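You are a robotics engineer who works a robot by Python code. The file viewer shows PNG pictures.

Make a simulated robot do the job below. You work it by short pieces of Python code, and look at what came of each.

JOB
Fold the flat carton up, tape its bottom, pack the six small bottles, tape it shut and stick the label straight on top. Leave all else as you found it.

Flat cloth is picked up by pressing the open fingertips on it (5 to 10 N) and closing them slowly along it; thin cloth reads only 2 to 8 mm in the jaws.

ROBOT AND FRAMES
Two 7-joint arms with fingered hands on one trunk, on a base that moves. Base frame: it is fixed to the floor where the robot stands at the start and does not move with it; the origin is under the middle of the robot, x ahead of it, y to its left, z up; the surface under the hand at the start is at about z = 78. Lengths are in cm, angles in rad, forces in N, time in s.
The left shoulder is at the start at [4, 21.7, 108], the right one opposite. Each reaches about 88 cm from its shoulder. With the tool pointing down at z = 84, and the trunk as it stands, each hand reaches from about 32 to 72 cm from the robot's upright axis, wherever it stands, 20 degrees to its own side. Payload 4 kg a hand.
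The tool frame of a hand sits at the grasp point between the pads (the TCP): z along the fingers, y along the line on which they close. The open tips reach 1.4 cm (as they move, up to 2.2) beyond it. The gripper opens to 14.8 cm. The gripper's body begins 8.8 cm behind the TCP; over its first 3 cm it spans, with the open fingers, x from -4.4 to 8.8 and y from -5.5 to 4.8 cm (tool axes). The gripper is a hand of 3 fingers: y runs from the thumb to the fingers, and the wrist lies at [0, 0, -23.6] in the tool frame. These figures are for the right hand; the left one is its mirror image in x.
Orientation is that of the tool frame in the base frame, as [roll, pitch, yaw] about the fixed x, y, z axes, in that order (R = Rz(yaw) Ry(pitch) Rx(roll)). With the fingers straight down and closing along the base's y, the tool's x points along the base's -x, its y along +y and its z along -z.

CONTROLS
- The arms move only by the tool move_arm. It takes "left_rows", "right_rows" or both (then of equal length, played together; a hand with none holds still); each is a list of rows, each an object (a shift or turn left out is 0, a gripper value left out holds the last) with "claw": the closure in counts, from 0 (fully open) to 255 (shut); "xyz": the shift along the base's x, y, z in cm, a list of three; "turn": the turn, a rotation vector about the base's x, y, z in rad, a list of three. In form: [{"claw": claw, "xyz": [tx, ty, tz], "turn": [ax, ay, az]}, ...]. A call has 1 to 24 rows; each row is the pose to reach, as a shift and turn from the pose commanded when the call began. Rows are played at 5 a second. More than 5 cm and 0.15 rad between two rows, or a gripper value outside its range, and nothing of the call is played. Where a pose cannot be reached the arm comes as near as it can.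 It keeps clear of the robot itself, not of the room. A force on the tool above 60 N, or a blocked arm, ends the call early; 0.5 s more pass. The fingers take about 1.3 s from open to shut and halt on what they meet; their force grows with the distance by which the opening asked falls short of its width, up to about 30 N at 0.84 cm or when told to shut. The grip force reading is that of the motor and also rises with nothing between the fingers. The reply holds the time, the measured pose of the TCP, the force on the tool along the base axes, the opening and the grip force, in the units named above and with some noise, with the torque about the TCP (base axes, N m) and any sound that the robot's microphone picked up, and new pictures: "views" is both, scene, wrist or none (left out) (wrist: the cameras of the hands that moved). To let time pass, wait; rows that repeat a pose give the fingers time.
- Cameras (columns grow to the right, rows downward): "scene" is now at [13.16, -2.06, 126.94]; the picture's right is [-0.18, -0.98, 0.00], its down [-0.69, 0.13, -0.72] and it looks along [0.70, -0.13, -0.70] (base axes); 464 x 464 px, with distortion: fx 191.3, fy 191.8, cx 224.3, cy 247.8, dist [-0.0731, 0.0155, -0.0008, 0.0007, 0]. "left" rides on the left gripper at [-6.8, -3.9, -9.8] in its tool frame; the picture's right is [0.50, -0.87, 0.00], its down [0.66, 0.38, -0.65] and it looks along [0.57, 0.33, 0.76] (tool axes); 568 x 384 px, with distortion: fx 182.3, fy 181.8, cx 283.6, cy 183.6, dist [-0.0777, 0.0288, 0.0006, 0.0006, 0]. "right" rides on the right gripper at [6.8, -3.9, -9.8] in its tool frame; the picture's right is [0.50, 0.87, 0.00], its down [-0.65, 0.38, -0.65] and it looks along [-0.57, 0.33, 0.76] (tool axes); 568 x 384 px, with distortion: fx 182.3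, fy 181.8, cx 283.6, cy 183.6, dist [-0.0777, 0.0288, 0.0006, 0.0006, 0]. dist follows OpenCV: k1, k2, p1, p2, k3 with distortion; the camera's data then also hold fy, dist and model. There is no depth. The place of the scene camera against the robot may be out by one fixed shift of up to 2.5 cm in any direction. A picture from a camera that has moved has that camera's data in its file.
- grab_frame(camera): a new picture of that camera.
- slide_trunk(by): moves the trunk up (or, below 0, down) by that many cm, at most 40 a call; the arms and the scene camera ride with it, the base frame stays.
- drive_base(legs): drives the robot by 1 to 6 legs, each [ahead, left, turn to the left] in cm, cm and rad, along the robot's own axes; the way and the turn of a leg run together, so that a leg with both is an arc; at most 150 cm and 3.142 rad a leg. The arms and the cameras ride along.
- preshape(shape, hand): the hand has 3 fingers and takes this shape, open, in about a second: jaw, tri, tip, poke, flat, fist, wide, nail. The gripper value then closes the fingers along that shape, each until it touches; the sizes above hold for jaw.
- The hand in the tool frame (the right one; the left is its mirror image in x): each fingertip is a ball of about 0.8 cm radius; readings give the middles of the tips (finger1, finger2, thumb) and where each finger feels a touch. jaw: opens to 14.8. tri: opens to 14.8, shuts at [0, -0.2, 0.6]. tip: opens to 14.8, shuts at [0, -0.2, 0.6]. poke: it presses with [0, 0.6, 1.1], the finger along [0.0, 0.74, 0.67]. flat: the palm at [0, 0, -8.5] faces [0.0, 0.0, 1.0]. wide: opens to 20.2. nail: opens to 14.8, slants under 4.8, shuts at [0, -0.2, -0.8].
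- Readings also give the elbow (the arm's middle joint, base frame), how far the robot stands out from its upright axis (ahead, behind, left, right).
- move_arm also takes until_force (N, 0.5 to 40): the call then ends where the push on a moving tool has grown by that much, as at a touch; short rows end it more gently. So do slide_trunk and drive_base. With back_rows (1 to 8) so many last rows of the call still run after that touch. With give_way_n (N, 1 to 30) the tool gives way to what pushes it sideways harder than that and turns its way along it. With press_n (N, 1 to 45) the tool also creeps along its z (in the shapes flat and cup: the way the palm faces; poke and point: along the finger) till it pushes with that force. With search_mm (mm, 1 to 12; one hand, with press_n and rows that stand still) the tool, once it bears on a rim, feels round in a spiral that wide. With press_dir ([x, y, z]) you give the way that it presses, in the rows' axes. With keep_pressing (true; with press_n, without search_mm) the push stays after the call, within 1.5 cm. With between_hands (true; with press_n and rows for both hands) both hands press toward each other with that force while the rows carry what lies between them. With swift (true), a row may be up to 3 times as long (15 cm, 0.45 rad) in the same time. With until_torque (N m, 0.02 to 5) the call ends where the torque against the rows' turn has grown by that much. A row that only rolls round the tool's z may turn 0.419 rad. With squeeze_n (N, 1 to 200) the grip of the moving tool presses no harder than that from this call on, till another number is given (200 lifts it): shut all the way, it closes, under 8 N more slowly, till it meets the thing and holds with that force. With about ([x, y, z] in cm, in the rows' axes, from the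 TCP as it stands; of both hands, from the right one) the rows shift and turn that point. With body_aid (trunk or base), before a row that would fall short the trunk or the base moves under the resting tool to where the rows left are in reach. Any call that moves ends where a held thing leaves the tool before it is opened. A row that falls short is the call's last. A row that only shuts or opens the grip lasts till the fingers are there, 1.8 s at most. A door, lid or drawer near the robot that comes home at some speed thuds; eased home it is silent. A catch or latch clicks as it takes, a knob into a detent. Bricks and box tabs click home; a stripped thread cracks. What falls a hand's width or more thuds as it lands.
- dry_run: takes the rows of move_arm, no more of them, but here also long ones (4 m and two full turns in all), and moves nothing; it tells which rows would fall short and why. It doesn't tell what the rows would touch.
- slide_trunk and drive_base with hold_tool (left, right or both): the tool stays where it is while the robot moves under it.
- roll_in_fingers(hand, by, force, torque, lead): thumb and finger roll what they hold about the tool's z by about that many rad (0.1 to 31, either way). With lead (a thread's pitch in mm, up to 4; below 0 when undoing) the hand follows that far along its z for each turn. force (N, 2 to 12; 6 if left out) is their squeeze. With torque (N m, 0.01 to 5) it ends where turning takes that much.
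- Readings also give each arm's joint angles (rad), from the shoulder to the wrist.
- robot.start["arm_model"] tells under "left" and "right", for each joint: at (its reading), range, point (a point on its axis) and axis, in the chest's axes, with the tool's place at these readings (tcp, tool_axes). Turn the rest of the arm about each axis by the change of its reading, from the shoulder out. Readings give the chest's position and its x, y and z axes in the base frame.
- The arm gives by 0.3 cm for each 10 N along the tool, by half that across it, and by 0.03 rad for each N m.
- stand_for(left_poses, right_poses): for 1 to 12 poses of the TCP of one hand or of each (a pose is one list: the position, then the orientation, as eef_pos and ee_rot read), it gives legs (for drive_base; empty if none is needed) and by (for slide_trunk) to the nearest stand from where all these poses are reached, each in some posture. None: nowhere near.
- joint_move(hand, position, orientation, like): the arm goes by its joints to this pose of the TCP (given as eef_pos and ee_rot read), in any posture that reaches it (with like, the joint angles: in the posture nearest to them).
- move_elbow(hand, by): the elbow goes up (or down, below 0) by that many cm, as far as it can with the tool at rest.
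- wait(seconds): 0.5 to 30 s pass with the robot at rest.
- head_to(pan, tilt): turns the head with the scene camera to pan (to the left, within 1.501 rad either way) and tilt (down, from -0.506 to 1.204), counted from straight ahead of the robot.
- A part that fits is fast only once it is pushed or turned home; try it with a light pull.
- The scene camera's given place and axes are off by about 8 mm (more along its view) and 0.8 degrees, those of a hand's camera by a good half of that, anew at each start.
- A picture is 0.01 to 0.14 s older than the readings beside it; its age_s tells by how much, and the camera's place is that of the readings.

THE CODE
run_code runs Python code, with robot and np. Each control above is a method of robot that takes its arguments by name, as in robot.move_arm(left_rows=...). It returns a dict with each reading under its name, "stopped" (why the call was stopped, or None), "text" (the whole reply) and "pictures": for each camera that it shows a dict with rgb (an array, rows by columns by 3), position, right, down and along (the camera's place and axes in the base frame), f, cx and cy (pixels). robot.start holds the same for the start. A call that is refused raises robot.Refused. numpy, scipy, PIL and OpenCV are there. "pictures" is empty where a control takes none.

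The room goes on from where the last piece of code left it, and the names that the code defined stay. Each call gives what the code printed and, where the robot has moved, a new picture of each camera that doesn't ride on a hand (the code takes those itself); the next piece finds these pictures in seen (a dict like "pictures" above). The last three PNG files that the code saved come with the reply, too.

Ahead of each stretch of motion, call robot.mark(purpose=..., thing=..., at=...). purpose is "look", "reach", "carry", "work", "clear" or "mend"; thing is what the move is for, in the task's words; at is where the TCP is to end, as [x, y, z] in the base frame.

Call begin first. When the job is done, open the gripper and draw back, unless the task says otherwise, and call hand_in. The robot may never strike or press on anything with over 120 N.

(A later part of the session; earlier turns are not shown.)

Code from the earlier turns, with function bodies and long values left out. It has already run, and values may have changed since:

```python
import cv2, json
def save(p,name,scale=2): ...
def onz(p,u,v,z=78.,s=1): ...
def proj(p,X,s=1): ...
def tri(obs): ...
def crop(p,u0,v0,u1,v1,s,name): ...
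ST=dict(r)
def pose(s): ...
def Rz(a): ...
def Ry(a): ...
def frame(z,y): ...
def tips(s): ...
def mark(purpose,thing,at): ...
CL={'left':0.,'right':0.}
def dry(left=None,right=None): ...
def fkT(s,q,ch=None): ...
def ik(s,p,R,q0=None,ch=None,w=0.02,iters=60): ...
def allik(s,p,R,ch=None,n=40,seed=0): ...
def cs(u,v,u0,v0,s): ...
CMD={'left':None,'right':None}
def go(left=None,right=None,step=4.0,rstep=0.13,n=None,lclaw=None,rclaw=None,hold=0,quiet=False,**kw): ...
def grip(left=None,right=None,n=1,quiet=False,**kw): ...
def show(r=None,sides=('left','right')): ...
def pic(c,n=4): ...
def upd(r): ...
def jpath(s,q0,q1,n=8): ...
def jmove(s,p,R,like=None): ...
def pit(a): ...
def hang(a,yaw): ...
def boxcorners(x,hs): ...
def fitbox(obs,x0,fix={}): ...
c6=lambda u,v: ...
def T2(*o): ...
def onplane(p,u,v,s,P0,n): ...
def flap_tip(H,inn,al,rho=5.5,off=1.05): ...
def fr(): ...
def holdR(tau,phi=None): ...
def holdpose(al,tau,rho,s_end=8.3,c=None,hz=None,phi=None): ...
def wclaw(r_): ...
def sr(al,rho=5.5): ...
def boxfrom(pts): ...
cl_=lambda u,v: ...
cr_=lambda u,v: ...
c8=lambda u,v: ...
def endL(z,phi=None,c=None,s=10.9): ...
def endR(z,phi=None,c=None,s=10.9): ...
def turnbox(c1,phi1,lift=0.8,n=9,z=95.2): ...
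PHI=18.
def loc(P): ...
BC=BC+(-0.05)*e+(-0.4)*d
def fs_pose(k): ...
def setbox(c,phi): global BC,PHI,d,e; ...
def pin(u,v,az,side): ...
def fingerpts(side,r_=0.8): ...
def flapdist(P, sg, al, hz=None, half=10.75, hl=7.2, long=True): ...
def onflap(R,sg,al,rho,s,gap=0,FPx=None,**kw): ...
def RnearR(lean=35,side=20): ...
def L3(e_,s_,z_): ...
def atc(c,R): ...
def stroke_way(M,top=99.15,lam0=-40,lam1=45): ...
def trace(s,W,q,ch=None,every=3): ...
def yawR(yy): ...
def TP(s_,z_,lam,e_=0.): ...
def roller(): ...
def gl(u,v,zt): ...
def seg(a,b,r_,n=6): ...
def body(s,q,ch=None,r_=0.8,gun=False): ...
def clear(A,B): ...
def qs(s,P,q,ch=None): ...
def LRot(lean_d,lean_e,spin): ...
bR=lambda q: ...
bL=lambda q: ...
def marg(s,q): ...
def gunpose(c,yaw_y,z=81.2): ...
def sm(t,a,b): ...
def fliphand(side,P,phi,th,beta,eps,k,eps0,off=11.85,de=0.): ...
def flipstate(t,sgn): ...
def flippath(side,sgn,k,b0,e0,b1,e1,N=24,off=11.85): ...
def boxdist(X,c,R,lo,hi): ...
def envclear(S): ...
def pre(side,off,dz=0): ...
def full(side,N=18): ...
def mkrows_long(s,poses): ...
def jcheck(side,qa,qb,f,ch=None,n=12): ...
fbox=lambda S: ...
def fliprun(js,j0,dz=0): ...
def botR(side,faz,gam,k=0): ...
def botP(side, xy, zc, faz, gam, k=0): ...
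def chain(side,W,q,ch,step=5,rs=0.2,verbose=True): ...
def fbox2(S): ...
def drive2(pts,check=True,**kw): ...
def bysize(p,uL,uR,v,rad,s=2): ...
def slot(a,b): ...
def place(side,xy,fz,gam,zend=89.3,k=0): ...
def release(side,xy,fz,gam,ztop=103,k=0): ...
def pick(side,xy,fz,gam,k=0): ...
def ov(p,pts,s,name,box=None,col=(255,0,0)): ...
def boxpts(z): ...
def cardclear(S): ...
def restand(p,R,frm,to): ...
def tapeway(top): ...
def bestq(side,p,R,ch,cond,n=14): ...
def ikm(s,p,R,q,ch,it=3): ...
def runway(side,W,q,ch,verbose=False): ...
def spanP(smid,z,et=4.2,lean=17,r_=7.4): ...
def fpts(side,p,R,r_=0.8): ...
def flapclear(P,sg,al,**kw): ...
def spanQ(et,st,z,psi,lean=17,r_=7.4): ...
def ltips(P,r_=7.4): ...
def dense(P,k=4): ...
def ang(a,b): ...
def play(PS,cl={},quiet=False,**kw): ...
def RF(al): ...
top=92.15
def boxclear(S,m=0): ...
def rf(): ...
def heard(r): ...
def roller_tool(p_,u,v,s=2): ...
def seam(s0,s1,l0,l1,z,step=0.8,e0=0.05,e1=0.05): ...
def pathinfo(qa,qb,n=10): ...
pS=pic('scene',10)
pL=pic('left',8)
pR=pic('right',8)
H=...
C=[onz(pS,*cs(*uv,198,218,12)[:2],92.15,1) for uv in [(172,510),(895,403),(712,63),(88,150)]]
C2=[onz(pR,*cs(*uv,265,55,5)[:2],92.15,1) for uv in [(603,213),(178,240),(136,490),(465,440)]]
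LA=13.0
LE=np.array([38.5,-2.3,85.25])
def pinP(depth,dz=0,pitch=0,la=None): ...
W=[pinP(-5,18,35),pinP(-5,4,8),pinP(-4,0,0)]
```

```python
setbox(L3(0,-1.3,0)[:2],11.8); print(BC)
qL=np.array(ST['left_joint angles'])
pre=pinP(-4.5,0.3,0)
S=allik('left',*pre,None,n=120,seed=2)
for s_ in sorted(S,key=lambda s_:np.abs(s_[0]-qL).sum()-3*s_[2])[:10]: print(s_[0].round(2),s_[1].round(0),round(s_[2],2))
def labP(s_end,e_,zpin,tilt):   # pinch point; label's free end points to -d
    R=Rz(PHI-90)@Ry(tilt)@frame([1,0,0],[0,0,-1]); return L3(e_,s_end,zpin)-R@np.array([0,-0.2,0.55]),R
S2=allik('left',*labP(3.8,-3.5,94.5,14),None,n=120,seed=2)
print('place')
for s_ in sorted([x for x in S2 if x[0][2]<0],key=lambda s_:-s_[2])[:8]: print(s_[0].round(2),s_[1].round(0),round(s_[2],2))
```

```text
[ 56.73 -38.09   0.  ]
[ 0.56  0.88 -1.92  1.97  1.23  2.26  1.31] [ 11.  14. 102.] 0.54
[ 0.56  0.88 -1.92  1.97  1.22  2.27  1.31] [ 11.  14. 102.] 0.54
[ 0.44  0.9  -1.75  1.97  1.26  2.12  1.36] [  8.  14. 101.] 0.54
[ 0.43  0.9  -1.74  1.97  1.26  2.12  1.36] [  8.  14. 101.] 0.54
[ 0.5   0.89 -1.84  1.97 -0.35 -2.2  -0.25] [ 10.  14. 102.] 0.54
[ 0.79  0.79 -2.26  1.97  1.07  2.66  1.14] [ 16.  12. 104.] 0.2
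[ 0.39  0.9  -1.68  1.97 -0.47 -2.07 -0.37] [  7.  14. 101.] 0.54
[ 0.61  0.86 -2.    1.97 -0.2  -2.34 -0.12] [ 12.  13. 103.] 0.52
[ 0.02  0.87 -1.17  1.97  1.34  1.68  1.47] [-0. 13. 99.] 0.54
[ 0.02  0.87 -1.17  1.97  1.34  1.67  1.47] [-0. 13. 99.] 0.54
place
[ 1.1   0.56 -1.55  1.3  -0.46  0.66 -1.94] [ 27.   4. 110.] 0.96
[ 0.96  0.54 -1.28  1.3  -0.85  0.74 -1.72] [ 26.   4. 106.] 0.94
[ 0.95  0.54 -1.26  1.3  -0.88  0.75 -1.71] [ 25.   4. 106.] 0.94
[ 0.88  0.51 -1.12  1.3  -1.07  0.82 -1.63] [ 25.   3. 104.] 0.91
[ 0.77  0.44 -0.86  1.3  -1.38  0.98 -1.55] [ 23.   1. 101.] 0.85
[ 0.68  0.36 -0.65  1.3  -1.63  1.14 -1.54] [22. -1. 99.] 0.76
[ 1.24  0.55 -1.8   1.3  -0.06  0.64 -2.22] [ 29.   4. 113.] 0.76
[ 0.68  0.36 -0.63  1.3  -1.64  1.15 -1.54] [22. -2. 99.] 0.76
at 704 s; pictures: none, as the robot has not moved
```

```python
cardface=lambda X: boxdist(X,np.array([44.3,38.4,91.2]),Rz(4.9)@Ry(29.5),np.array([-0.3,-21.2,-15.3]),np.array([0.3,21.2,15.3]))
def pathL(qa,qb,n=10):
    for t in np.linspace(0,1,n+1):
        q=qa+(qb-qa)*t; P_,R_,pts,_=fkT('left',q,None); S=body('left',q,None,2)
        print('  ',P_.round(0),R_[:,2].round(1),'elb',pts[3].round(0),'env %.0f card %.0f'%(envclear(S),(cardface(S[0])-S[1]).min()))
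WC=[pinP(-4.5,0.3),pinP(1.1),pinP(0.6,4),(np.array([46,-14,100.]),labP(0,0,0,5)[1]@np.eye(3)),labP(4.5,-3.5,98,14),labP(3.8,-3.5,94.5,14)]
WC[3]=(np.array([46,-12,99.]),Rz(-30)@Ry(5)@frame([1,0,0],[0,0,-1]))
for q0 in ([0.5,0.89,-1.8,1.97,1.25,2.2,1.33],[0.5,0.89,-1.84,1.97,-0.35,-2.2,-0.25]):
    qa=ik('left',*pre,np.array(q0),None)[0]; print(qa.round(2)); pathL(qL,qa)
    runway('left',WC,qa,None,True)
```

```text
[ 0.49  0.89 -1.82  1.97  1.25  2.18  1.34]
   [ 33.   2. 121.] [ 0.3 -0.2 -0.9] elb [  6.  22. 132.] env 9 card 29
   [ 27.  -4. 117.] [-0.1 -0.4 -0.9] elb [  8.  22. 131.] env 9 card 27
   [ 21.  -8. 116.] [-0.5 -0.5 -0.7] elb [ 11.  21. 130.] env 9 card 29
   [ 17. -11. 119.] [-0.8 -0.6 -0.3] elb [ 13.  20. 128.] env 9 card 27
   [ 17. -13. 123.] [-0.8 -0.6  0.2] elb [ 15.  20. 125.] env 9 card 24
   [ 20. -13. 126.] [-0.6 -0.5  0.6] elb [ 16.  19. 121.] env 9 card 22
   [ 26. -12. 126.] [-0.2 -0.4  0.9] elb [ 17.  18. 118.] env 9 card 22
   [ 33. -10. 121.] [ 0.2 -0.3  0.9] elb [ 16.  17. 113.] env 9 card 23
   [ 38.  -8. 112.] [ 0.6 -0.1  0.8] elb [ 15.  16. 109.] env 9 card 25
   [39. -6. 99.] [0.9 0.1 0.4] elb [ 13.  15. 105.] env 8 card 20
   [34. -3. 85.] [ 1.   0.2 -0. ] elb [  9.  14. 102.] env 2 card 18
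    0 [-9.98 38.77 85.05] [ 0.57  0.89 -1.78  1.87  1.45  2.    1.5 ] elb [ 11.  14. 103.] 0.59
    1 [-10.48  38.76  89.05] [ 0.54  0.95 -1.69  2.03  1.45  1.97  1.39] elb [ 10.  15. 104.] 0.48
    2 [-5.17 27.73 99.  ] [ 0.99  1.17 -1.72  2.09  1.85  0.74  2.04] elb [ 12.  20. 115.] 0.37
    3 [-3.5   5.08 97.94] [ 1.51  0.58 -2.18  1.72  1.39  0.42  2.86] elb [ 30.   5. 121.] -5.3
    4 [-3.5   4.38 94.44] [ 1.44  0.53 -2.19  1.65  1.34  0.48  2.86] elb [ 30.   4. 118.] -5.3
[ 0.5   0.89 -1.84  1.97 -0.35 -2.2  -0.26]
   [ 33.   2. 121.] [ 0.3 -0.2 -0.9] elb [  6.  22. 132.] env 9 card 29
   [ 38.  -3. 118.] [ 0.3 -0.4 -0.9] elb [  8.  22. 131.] env 9 card 26
   [ 42.  -9. 115.] [ 0.4 -0.5 -0.8] elb [ 11.  21. 130.] env 9 card 23
   [ 44. -14. 112.] [ 0.4 -0.7 -0.6] elb [ 13.  20. 128.] env 9 card 22
   [ 47. -17. 110.] [ 0.5 -0.8 -0.4] elb [ 15.  20. 125.] env 9 card 22
   [ 49. -18. 107.] [ 0.6 -0.7 -0.2] elb [ 16.  19. 122.] env 9 card 20
   [ 50. -17. 103.] [ 0.8 -0.6 -0.1] elb [ 17.  18. 118.] env 9 card 19
   [ 50. -14.  98.] [ 0.9 -0.4 -0. ] elb [ 17.  17. 114.] env 8 card 17
   [ 47. -10.  93.] [ 1.  -0.2 -0. ] elb [ 15.  16. 109.] env 3 card 16
   [41. -6. 88.] [ 1.  0. -0.] elb [ 13.  15. 105.] env -1 card 18
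   [34. -3. 85.] [ 1.   0.2 -0. ] elb [ 10.  14. 102.] env 2 card 18
    0 [-9.98 38.77 85.05] [ 0.58  0.88 -1.79  1.87 -0.37 -2.01 -0.31] elb [ 11.  14. 103.] 0.59
    1 [-10.48  38.76  89.05] [ 0.58  0.95 -1.73  2.03 -0.37 -2.   -0.43] elb [ 10.  15. 104.] 0.48
    2 [-5.17 27.73 99.  ] [ 1.08  1.17 -1.84  2.09 -0.91 -0.79 -0.67] elb [ 13.  20. 116.] 0.37
    3 [-3.5   5.08 97.94] [ 1.5   0.52 -2.19  1.39 -2.29 -0.7   0.92] elb [ 31.   3. 120.] 0.37
    4 [-3.5   4.38 94.44] [ 1.41  0.48 -2.16  1.3  -2.31 -0.73  0.91] elb [ 31.   2. 117.] 0.4
at 704 s; pictures: none, as the robot has not moved
```

```python
mid=pinP(-3.5,9,0)
qa=ik('left',*mid,np.array([0.5,0.95,-1.8,2.1,-0.35,-2.0,-0.4]),None)[0]; print(qa.round(2),marg('left',qa)); pathL(qL,qa)
print([round(boxclear(body('left',qL+(qa-qL)*t,None,2))) for t in np.linspace(0,1,11)])
```

```text
[ 0.54  1.02 -1.73  2.28 -0.35 -2.15 -0.5 ] 0.24
   [ 33.   2. 121.] [ 0.3 -0.2 -0.9] elb [  6.  22. 132.] env 9 card 29
   [ 37.  -3. 118.] [ 0.3 -0.4 -0.9] elb [  8.  22. 131.] env 9 card 27
   [ 40.  -9. 115.] [ 0.4 -0.5 -0.8] elb [ 10.  21. 130.] env 9 card 25
   [ 42. -15. 113.] [ 0.4 -0.7 -0.6] elb [ 12.  21. 128.] env 9 card 25
   [ 43. -19. 112.] [ 0.5 -0.8 -0.4] elb [ 13.  21. 125.] env 9 card 25
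   [ 45. -20. 111.] [ 0.6 -0.8 -0.2] elb [ 14.  20. 122.] env 9 card 25
   [ 46. -19. 109.] [ 0.7 -0.7 -0. ] elb [ 15.  19. 119.] env 9 card 23
   [ 46. -16. 106.] [ 0.9 -0.5  0.1] elb [ 14.  19. 115.] env 9 card 21
   [ 44. -12. 102.] [ 1.  -0.3  0.1] elb [ 13.  18. 112.] env 9 card 20
   [40. -7. 97.] [1. 0. 0.] elb [ 11.  18. 109.] env 7 card 21
   [35. -3. 94.] [ 1.   0.2 -0. ] elb [  9.  17. 106.] env 7 card 20
[43, 36, 29, 24, 21, 19, 17, 16, 16, 19, 25]
at 704 s; pictures: none, as the robot has not moved
```

```python
mark('reach','label',pinP(1.1)[0])
r=jmove('left',*mid,like=qa)
W=[pinP(-3.8,4,0),pinP(-3.2,-0.4,0)]
t=dry(left=W+[pinP(1.1,-0.4)])['text']
if 'every row' in t:
    r=go(left=W,lclaw=wclaw(2.6),step=2.2,hold=1)
    print(tips('left'))
pL=pic('left',8); pS=pic('scene',10); pR=pic('right',8)
save(pL,'c.png'); crop(pS,95,245,175,325,12,'a.png'); crop(pR,380,30,480,120,10,'b.png')
```

```text
> stops so far: 1
left p [34.58 -3.21 94.06] z [0.97 0.23 0.  ] y [ 0.  0. -1.] F [ 0.47 -0.2  -0.4 ] M [ 0.    0.01 -0.02] gap 0.0 grip 30.0
    q [ 0.48  1.03 -1.66  2.28 -0.4  -2.1  -0.54] elbow [  7.8   16.8  105.18]
every row is in reach
left fingertips at the last pose, as now bent (base frame): [[38.8, 6.9, 84.2], [39.3, 6.0, 84.3], [39.1, 6.4, 85.1]]
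  > stops so far: 1
left p [34.8  -3.16 84.67] z [0.97 0.22 0.  ] y [ 0.  0. -1.] F [-0.12 -1.    0.4 ] M [-0.03  0.01  0.04] gap 3.42 grip 0.1
    q [ 0.41  0.9  -1.68  1.93 -0.47 -2.04 -0.35] elbow [  7.52  13.78 101.31]
[[34.93 -0.95 83.4 ]
 [35.89 -5.22 83.33]
 [35.35 -3.07 87.24]]
at 713 s; pictures: scene, c.png, a.png, b.png
```

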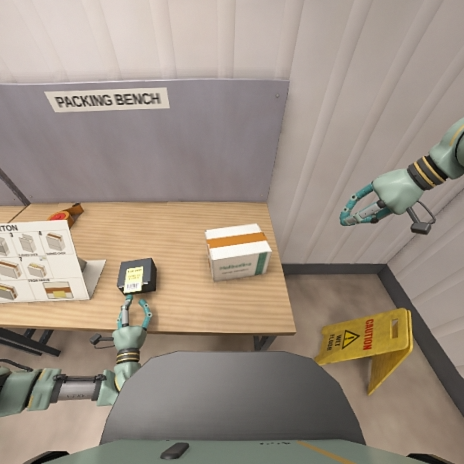

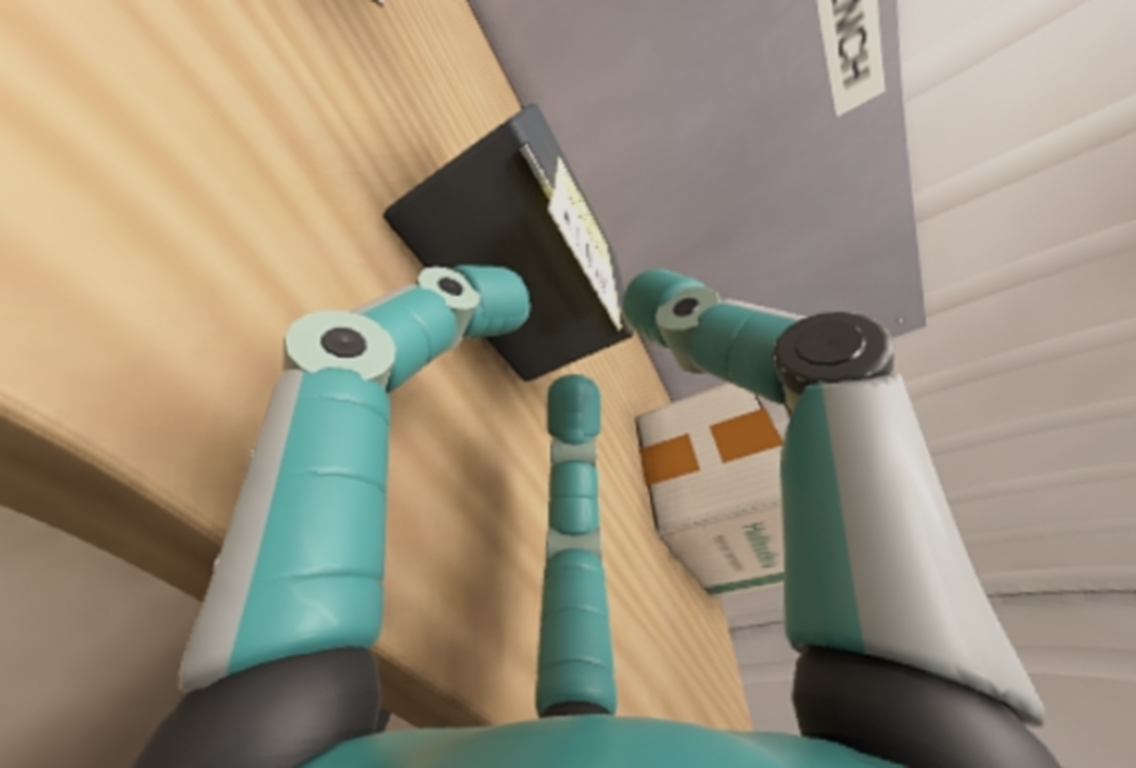

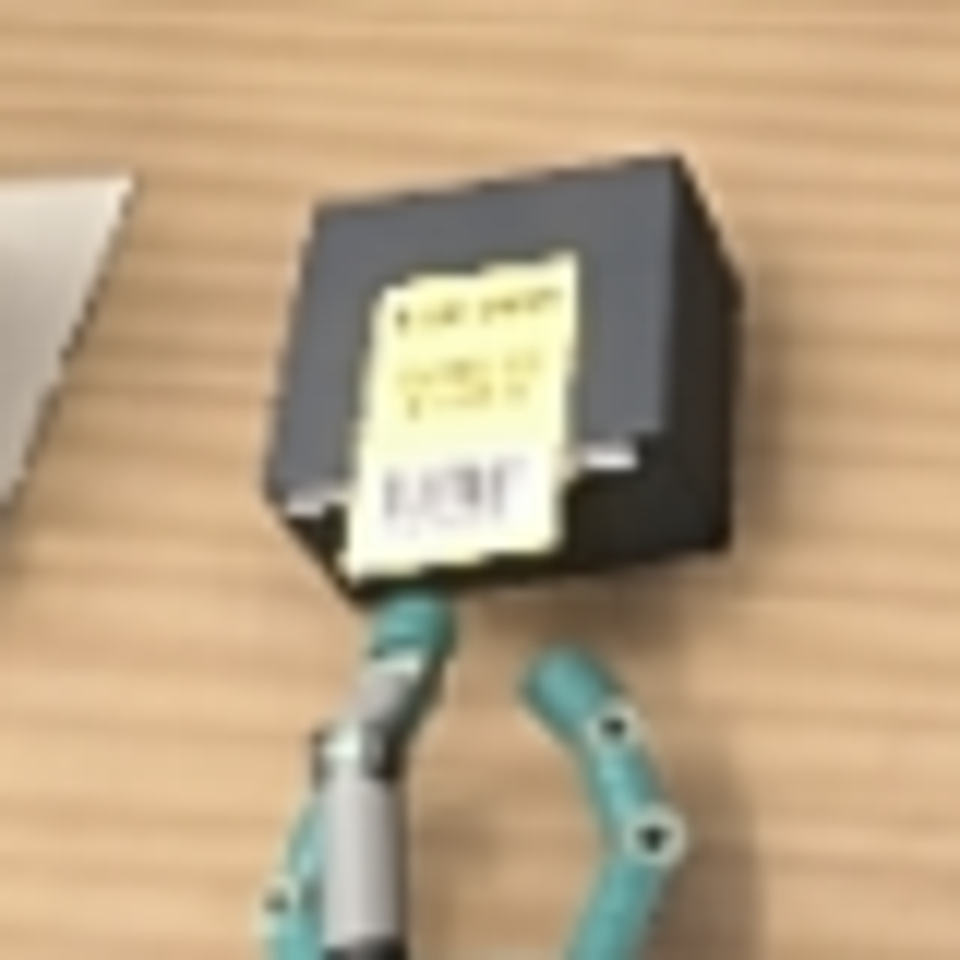

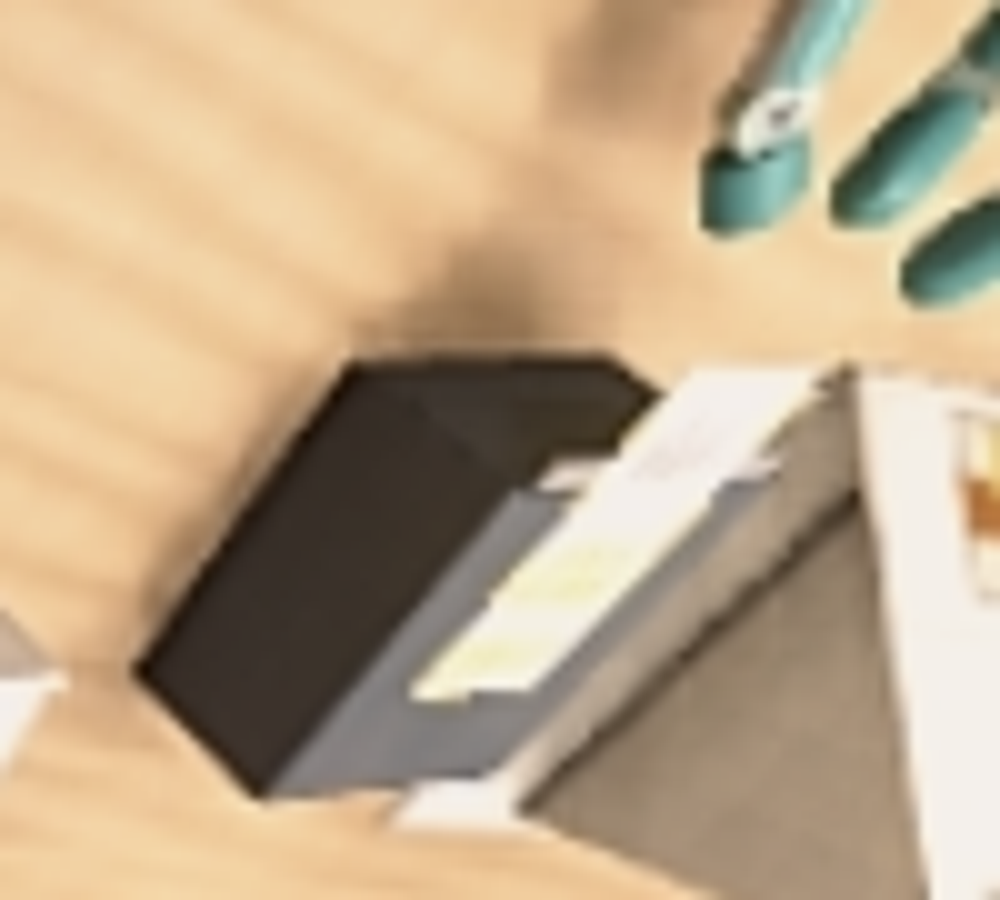

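```python
T_=tips('left')
print('scene tips pred',((proj(pS,T_,12)-np.array([95,245])*12)).round(0))
print('left tips pred',proj(pL,T_,2).round(0))
crop(pL,250,60,330,180,8,'c.png')
for nm,uS,uL in [('NL',(345,578),(547,208)),('NR',(556,547),(619,331)),('FL',(385,287),(560,156))]:
    X,res=tri([(pS,*cs(*uS,95,245,12)),(pL,uL[0]-11,uL[1]+13,2)]); print(nm,X.round(2),np.round(res,2))
print('printer bottom corners',onz(pL,384-11,216+13,78.05,2),onz(pL,526-11,380+13,78.05,2))
```

```text
scene tips pred [[393. 704.]
 [550. 679.]
 [420. 630.]]
left tips pred [[500. 316.]
 [566. 399.]
 [637. 316.]]
NL [37.92  0.86 85.2 ] [0.07 0.07]
NR [39.06 -5.12 85.16] [0.05 0.05]
FL [47.91  2.92 85.15] [0.15 0.15]
printer bottom corners [40.02  4.18 78.05] [41.94 -6.94 78.05]
at 713 s; pictures: c.png
```

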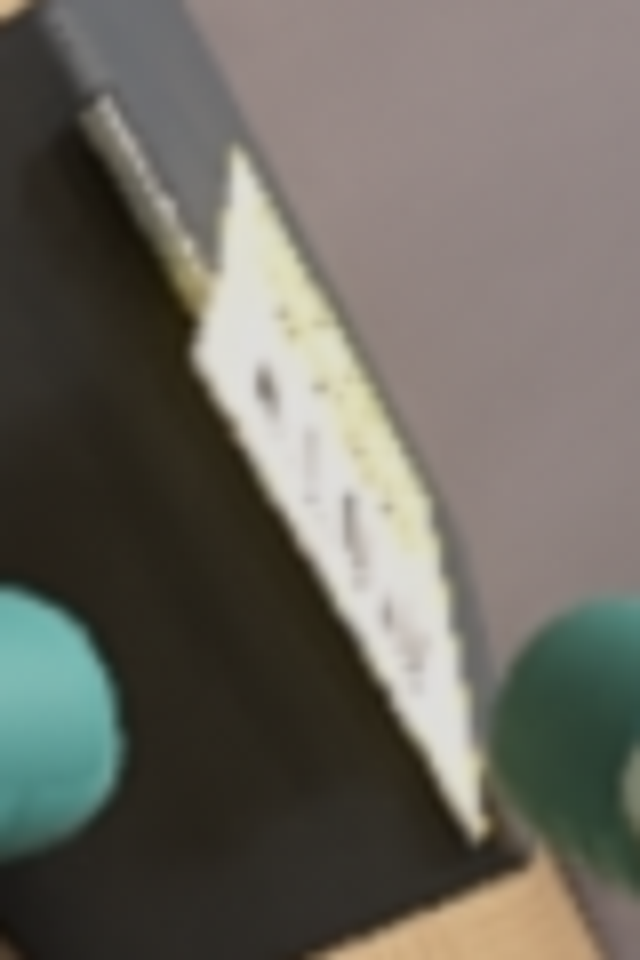

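```python
LE=np.array([38.5,-2.15,85.18]); LA=11.8
CMD['left']=None
r=go(left=[pinP(1.15,-0.35)],step=1.2,quiet=True); print(r['stopped'],tips('left').round(2))
r=play({'left':[pinP(1.15,z) for z in (-0.28,-0.18,-0.08,0,0)]},{'left':[wclaw(2.2),wclaw(1.8),wclaw(1.45),wclaw(1.15),255]},quiet=True,squeeze_n=15); CL['left']=255
r=grip(left=255,n=2); print(ST['left_fingertips'],tips('left').round(2))
pL=pic('left',4); pS=pic('scene',6); save(pL,'c.png'); crop(pS,95,245,175,325,12,'a.png')
```

```text
None [[39.4   0.21 83.37]
 [40.28 -4.08 83.29]
 [39.82 -1.92 87.21]]
  > left_mean force: [1.43, 0.67, 2.84]
  > left_touch: [-, -, [0.03, -0.43, 0.58]]
  > right_mean force: [0.09, 0.5, 0.17]
  > stops so far: 1
left p [39.08 -1.94 85.06] z [ 0.98  0.21 -0.  ] y [-0.  0. -1.] F [1.32 0.43 2.7 ] M [ 0.   -0.03  0.01] gap 1.03 grip 14.6
    q [ 0.51  0.92 -1.69  1.88 -0.47 -1.9  -0.38] elbow [  9.85  14.01 102.71]
[[-0.58, 0.28, 0.23], [0.63, 0.22, 0.19], [0.0, -0.79, 0.43]] [[39.18 -1.33 84.78]
 [39.39 -2.52 84.84]
 [39.5  -1.85 85.85]]
at 716 s; pictures: scene, c.png, a.png
```

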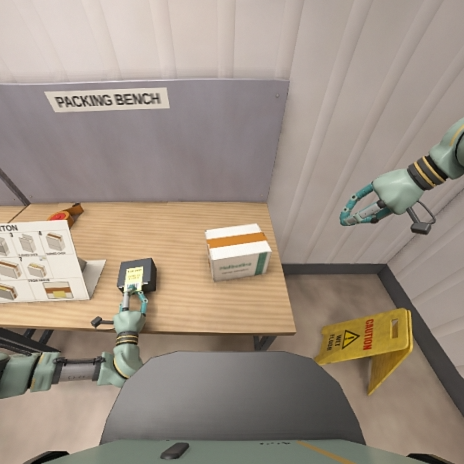

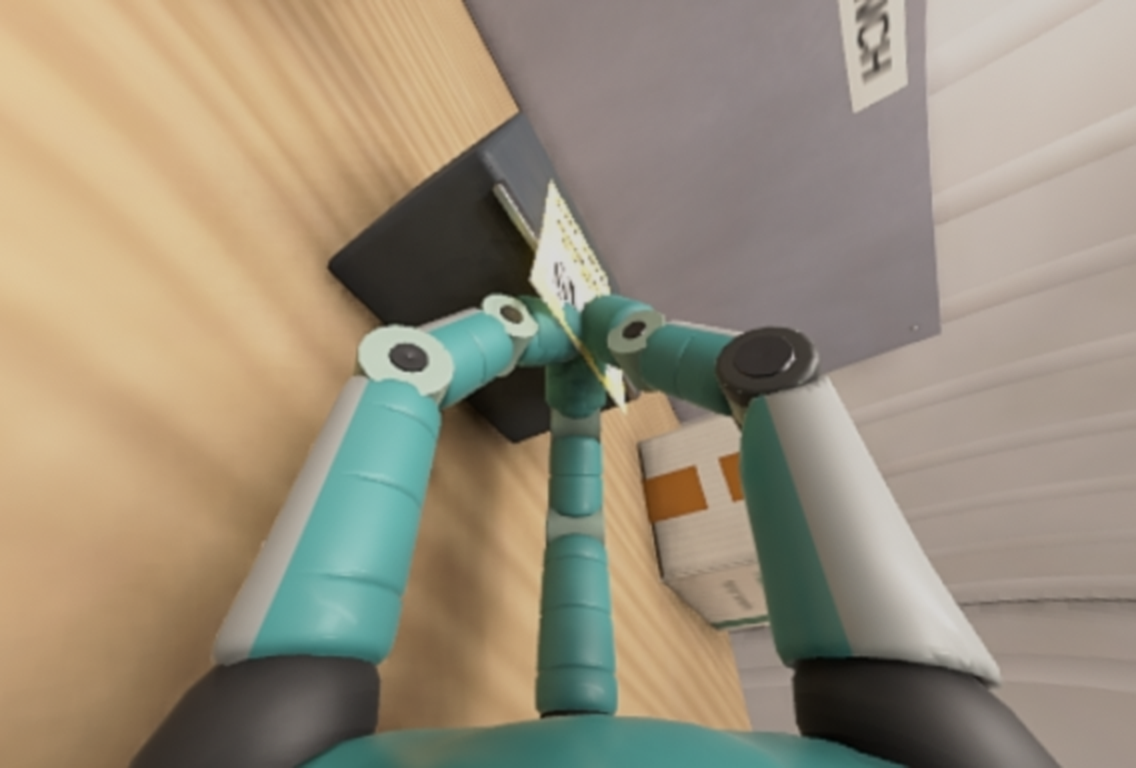

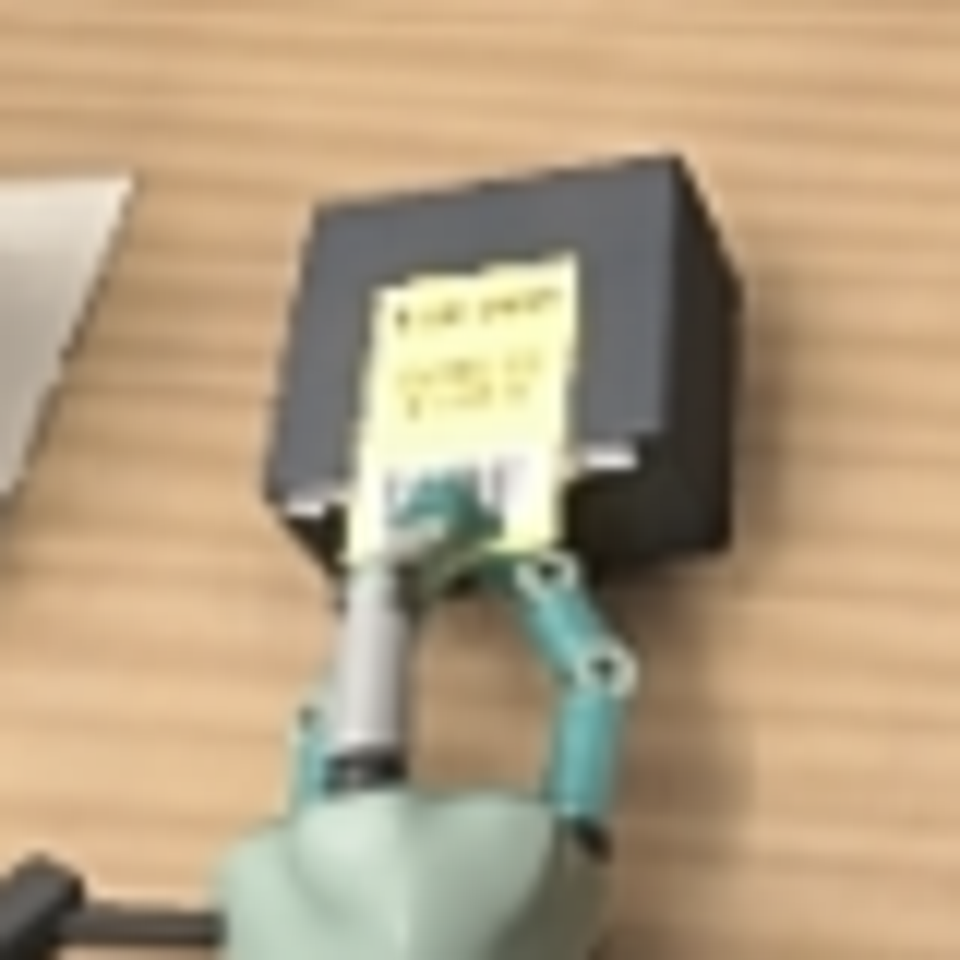

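```python
mark('carry','label',labP(3.8,-3.5,94.5,14)[0])
P=[pinP(1.15-0.05*i,0.25*i) for i in range(1,5)]; P+=[P[-1]]*2
r=play({'left':P}); print(ST['left_fingertips'])
pL=pic('left',4); pS=pic('scene',6); save(pL,'c.png'); crop(pS,95,245,175,325,12,'a.png')
```

```text
> left_mean force: [-0.01, 0.18, 0.13]
  > left_touch: [-, -, [-0.02, -0.43, 0.43]]
  > right_mean force: [0.02, -0.34, 0.09]
  > stops so far: 1
left p [38.89 -1.97 85.96] z [ 0.98  0.21 -0.01] y [-0.01  0.   -1.  ] F [ 0.37 -0.18 -0.8 ] M [0.01 0.03 0.03] gap 1.02 grip 15.6
    q [ 0.51  0.93 -1.68  1.92 -0.46 -1.91 -0.41] elbow [  9.59  14.46 103.06]
[[-0.58, 0.28, 0.23], [0.5, 0.27, 0.17], [0.0, -0.79, 0.43]]
at 718 s; pictures: scene, c.png, a.png
```

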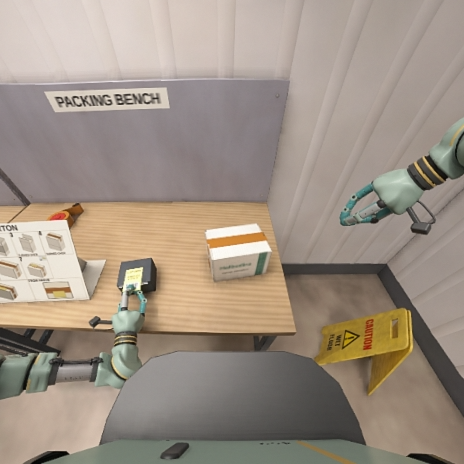

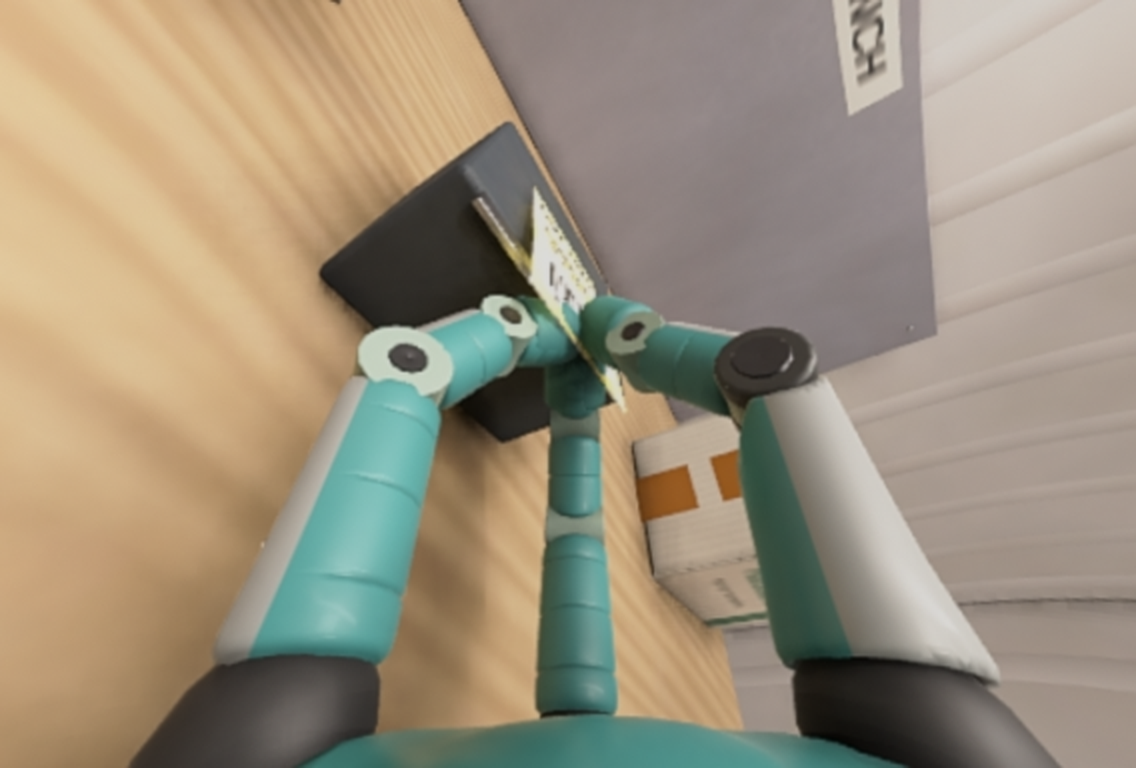

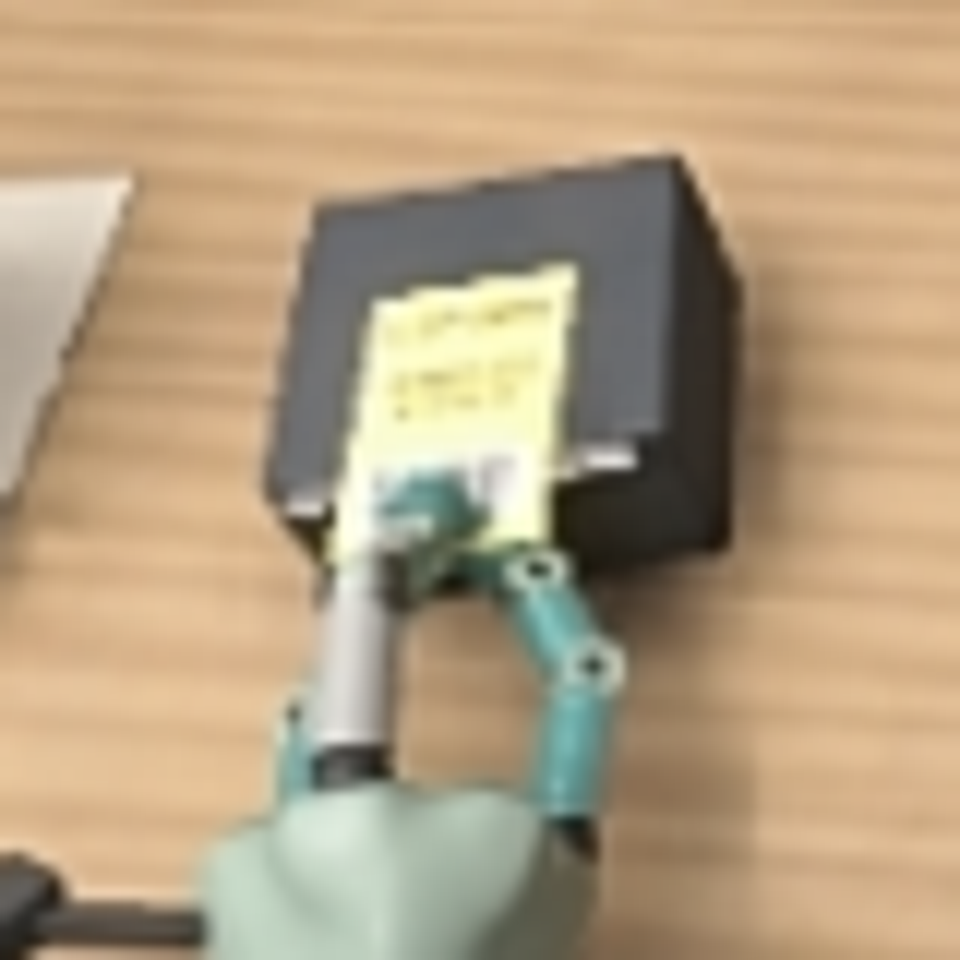

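```python
P=[pinP(0.95,z) for z in (1.7,2.6,3.8,5.2,6.5)]
r=play({'left':P}); print(ST['left_fingertips'])
pL=pic('left',6); pS=pic('scene',8); pR=pic('right',8); save(pL,'c.png'); crop(pS,85,235,165,315,12,'a.png'); crop(pR,400,45,500,135,10,'b.png')
```

```text
> left_touch: [-, -, [0.04, -0.39, 0.41]]
  > stops so far: 1
left p [38.96 -1.97 91.47] z [ 0.98  0.21 -0.01] y [-0.01  0.   -1.  ] F [ 0.16  0.27 -0.1 ] M [-0.02 -0.02 -0.01] gap 1.02 grip 15.2
    q [ 0.56  1.02 -1.67  2.12 -0.4  -1.93 -0.51] elbow [  9.71  16.56 105.78]
[[-0.58, 0.28, 0.23], [0.5, 0.27, 0.17], [0.0, -0.79, 0.43]]
at 719 s; pictures: scene, c.png, a.png, b.png
```

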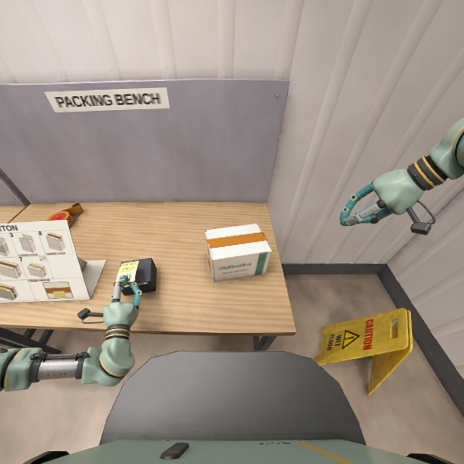

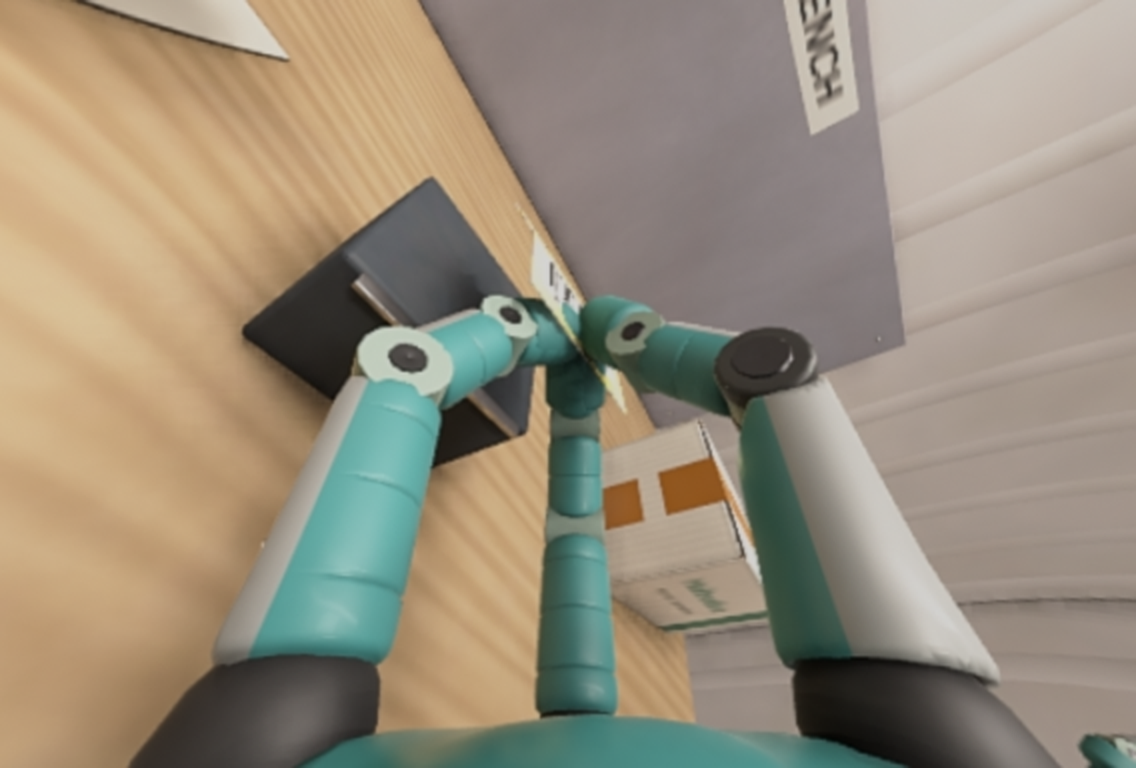

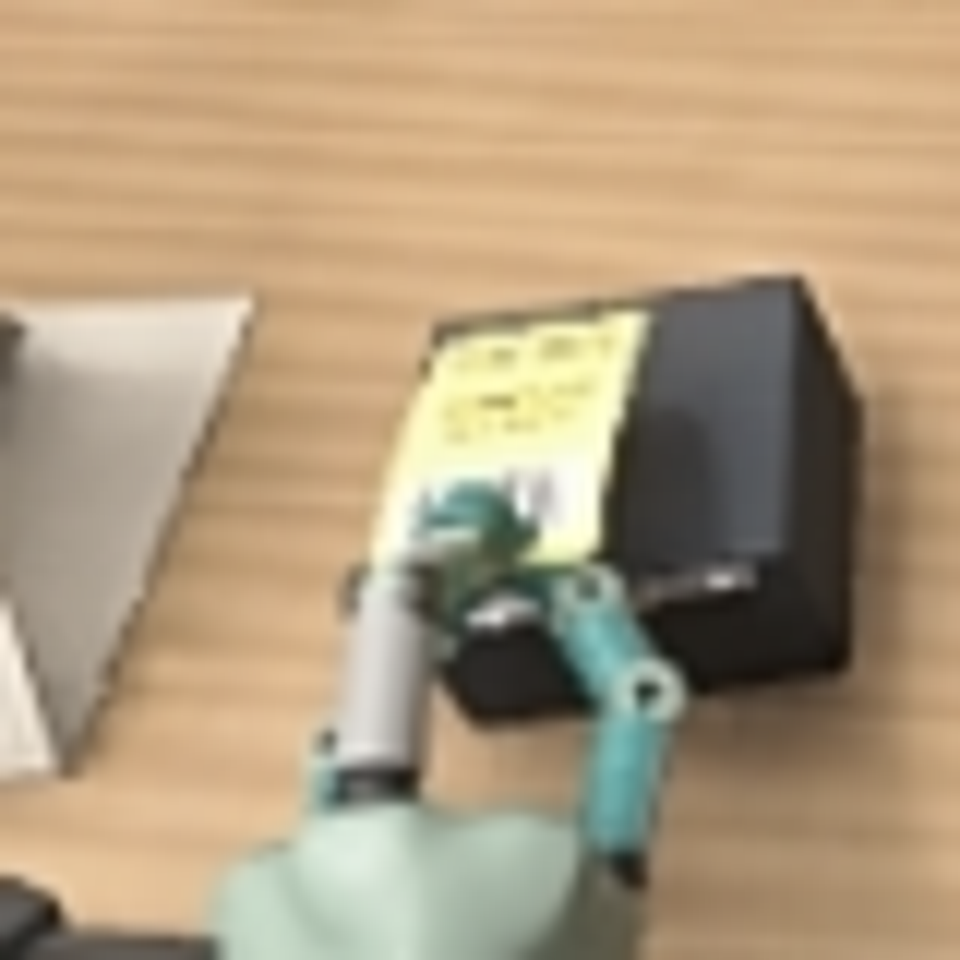

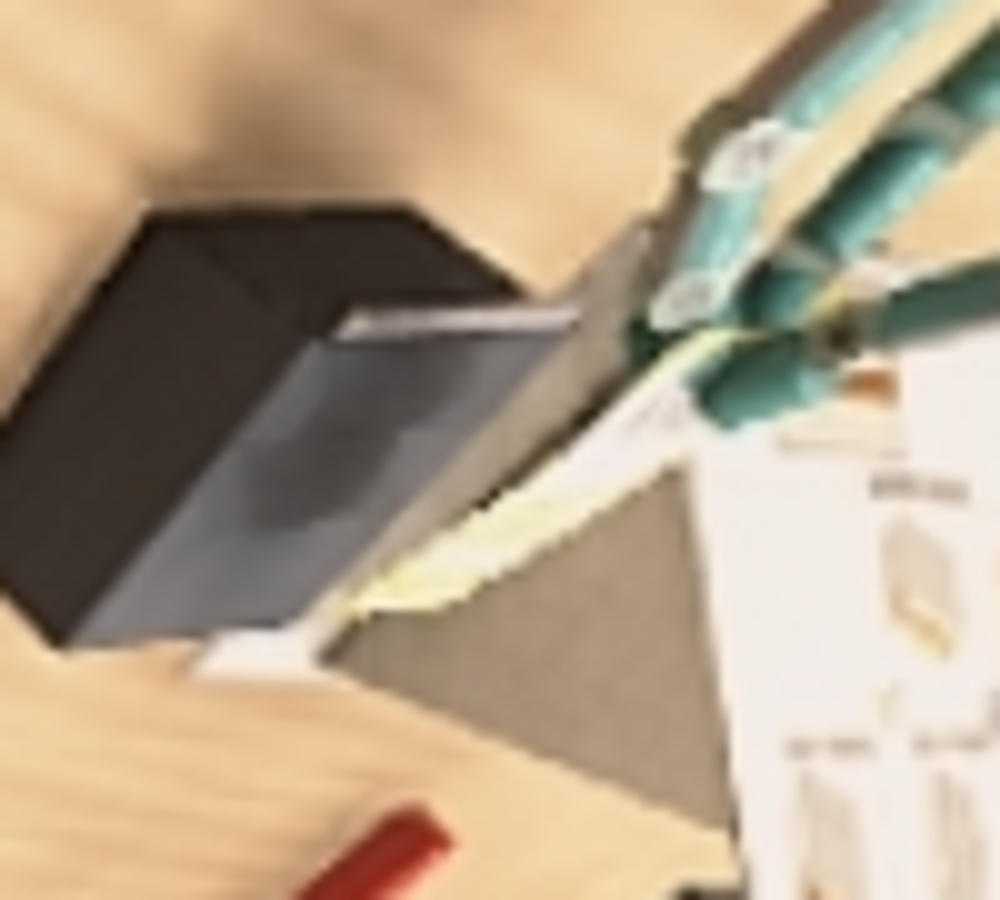

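```python
P_,R_=pose('left')
for nm,obs in [('FL s+r',[(pS,*cs(445,333,85,235,12)),(pR,*cs(450,606,400,45,10))]),('FR s+r',[(pS,*cs(651,312,85,235,12)),(pR,*cs(345,612,400,45,10))]),('FL s+l',[(pS,*cs(445,333,85,235,12)),(pL,518-11,205+13,2)]),('NR s+l',[(pS,*cs(597,558,85,235,12)),(pL,626-11,411+13,2)]),('NR s+r',[(pS,*cs(597,558,85,235,12)),(pR,*cs(695,335,400,45,10))])]:
    X,res=tri(obs); print(nm,X.round(2),'tool',(R_.T@(X-P_)).round(2),np.round(res,2))
```

```text
FL s+r [47.5   3.03 89.68] tool [-3.11  1.73  9.41] [0.01 0.01]
FR s+r [48.11 -3.28 90.12] tool [3.19 1.28 8.69] [0.03 0.03]
FL s+l [47.4   2.83 89.6 ] tool [-2.93  1.81  9.26] [0.21 0.21]
NR s+l [38.83 -5.14 91.65] tool [ 3.08 -0.19 -0.79] [0.07 0.07]
NR s+r [38.98 -5.09 91.59] tool [ 3.06 -0.13 -0.63] [0.16 0.16]
at 719 s; pictures: none, as the robot has not moved
```

```python
def labP(s_,e_,zpin,tilt,yaw=0):
    R=Rz(PHI-90+yaw)@Ry(tilt)@frame([1,0,0],[0,0,-1]); return L3(e_,s_,zpin)-R@np.array([0,-0.27,0.3]),R
WL=[(np.array([46,-11,99.5]),Rz(-28)@Ry(8)@frame([1,0,0],[0,0,-1])),labP(9,-3.5,top+8,18),labP(4.2,-3.5,top+6,20)]
RP=RnearR(18,28)
WR=[atc(L3(-5,-14,103),RP),atc(L3(-3.5,-9,98.5),RP)]
t=dry(left=WL+[labP(4.0,-3.5,top+2.5,20)],right=WR+[atc(L3(-3.5,-3.5,93),RP)])['text']
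if 'every row' in t:
    r=go(left=WL,right=WR,step=3.2,rstep=0.12,hold=1)
pL=pic('left',6); pS=pic('scene',10); pR=pic('right',8); save(pL,'c.png'); crop(pS,198,210,280,280,12,'a.png'); save(pR,'b.png')
```

```text
every row is in reach
left fingertips at the last pose, as now bent (base frame): [[59.2, -22.3, 94.1], [58.2, -22.8, 94.1], [58.9, -23.1, 95.2]]
right fingertips at the last pose, as now bent (base frame): [[61.3, -29.6, 93.0], [62.3, -29.6, 93.0], [61.8, -30.3, 92.6]]
  > left_touch: [-, -, [0.01, -0.29, 0.46]]
  > stops so far: 1
left p [ 52.39 -34.39  97.88] z [ 0.19 -0.92 -0.34] y [-0.07  0.33 -0.94] F [ 0.2  -0.04 -0.1 ] M [ 0.    0.   -0.05] gap 0.95 grip 15.2
    q [ 1.62  0.49 -2.31  1.46 -2.25 -0.61  0.91] elbow [ 31.52   2.25 123.85]
right p [ 55.06 -48.11  98.94] z [ 0.17  0.51 -0.84] y [0.18 0.82 0.54] F [ 0.16  0.27 -0.3 ] M [0.02 0.02 0.02] gap 0.01 grip 29.6
    q [ 1.21  0.65 -1.11  1.46  1.98 -1.51 -0.19] elbow [ 27.96 -76.18 114.45]
at 723 s; pictures: scene, c.png, a.png, b.png
```

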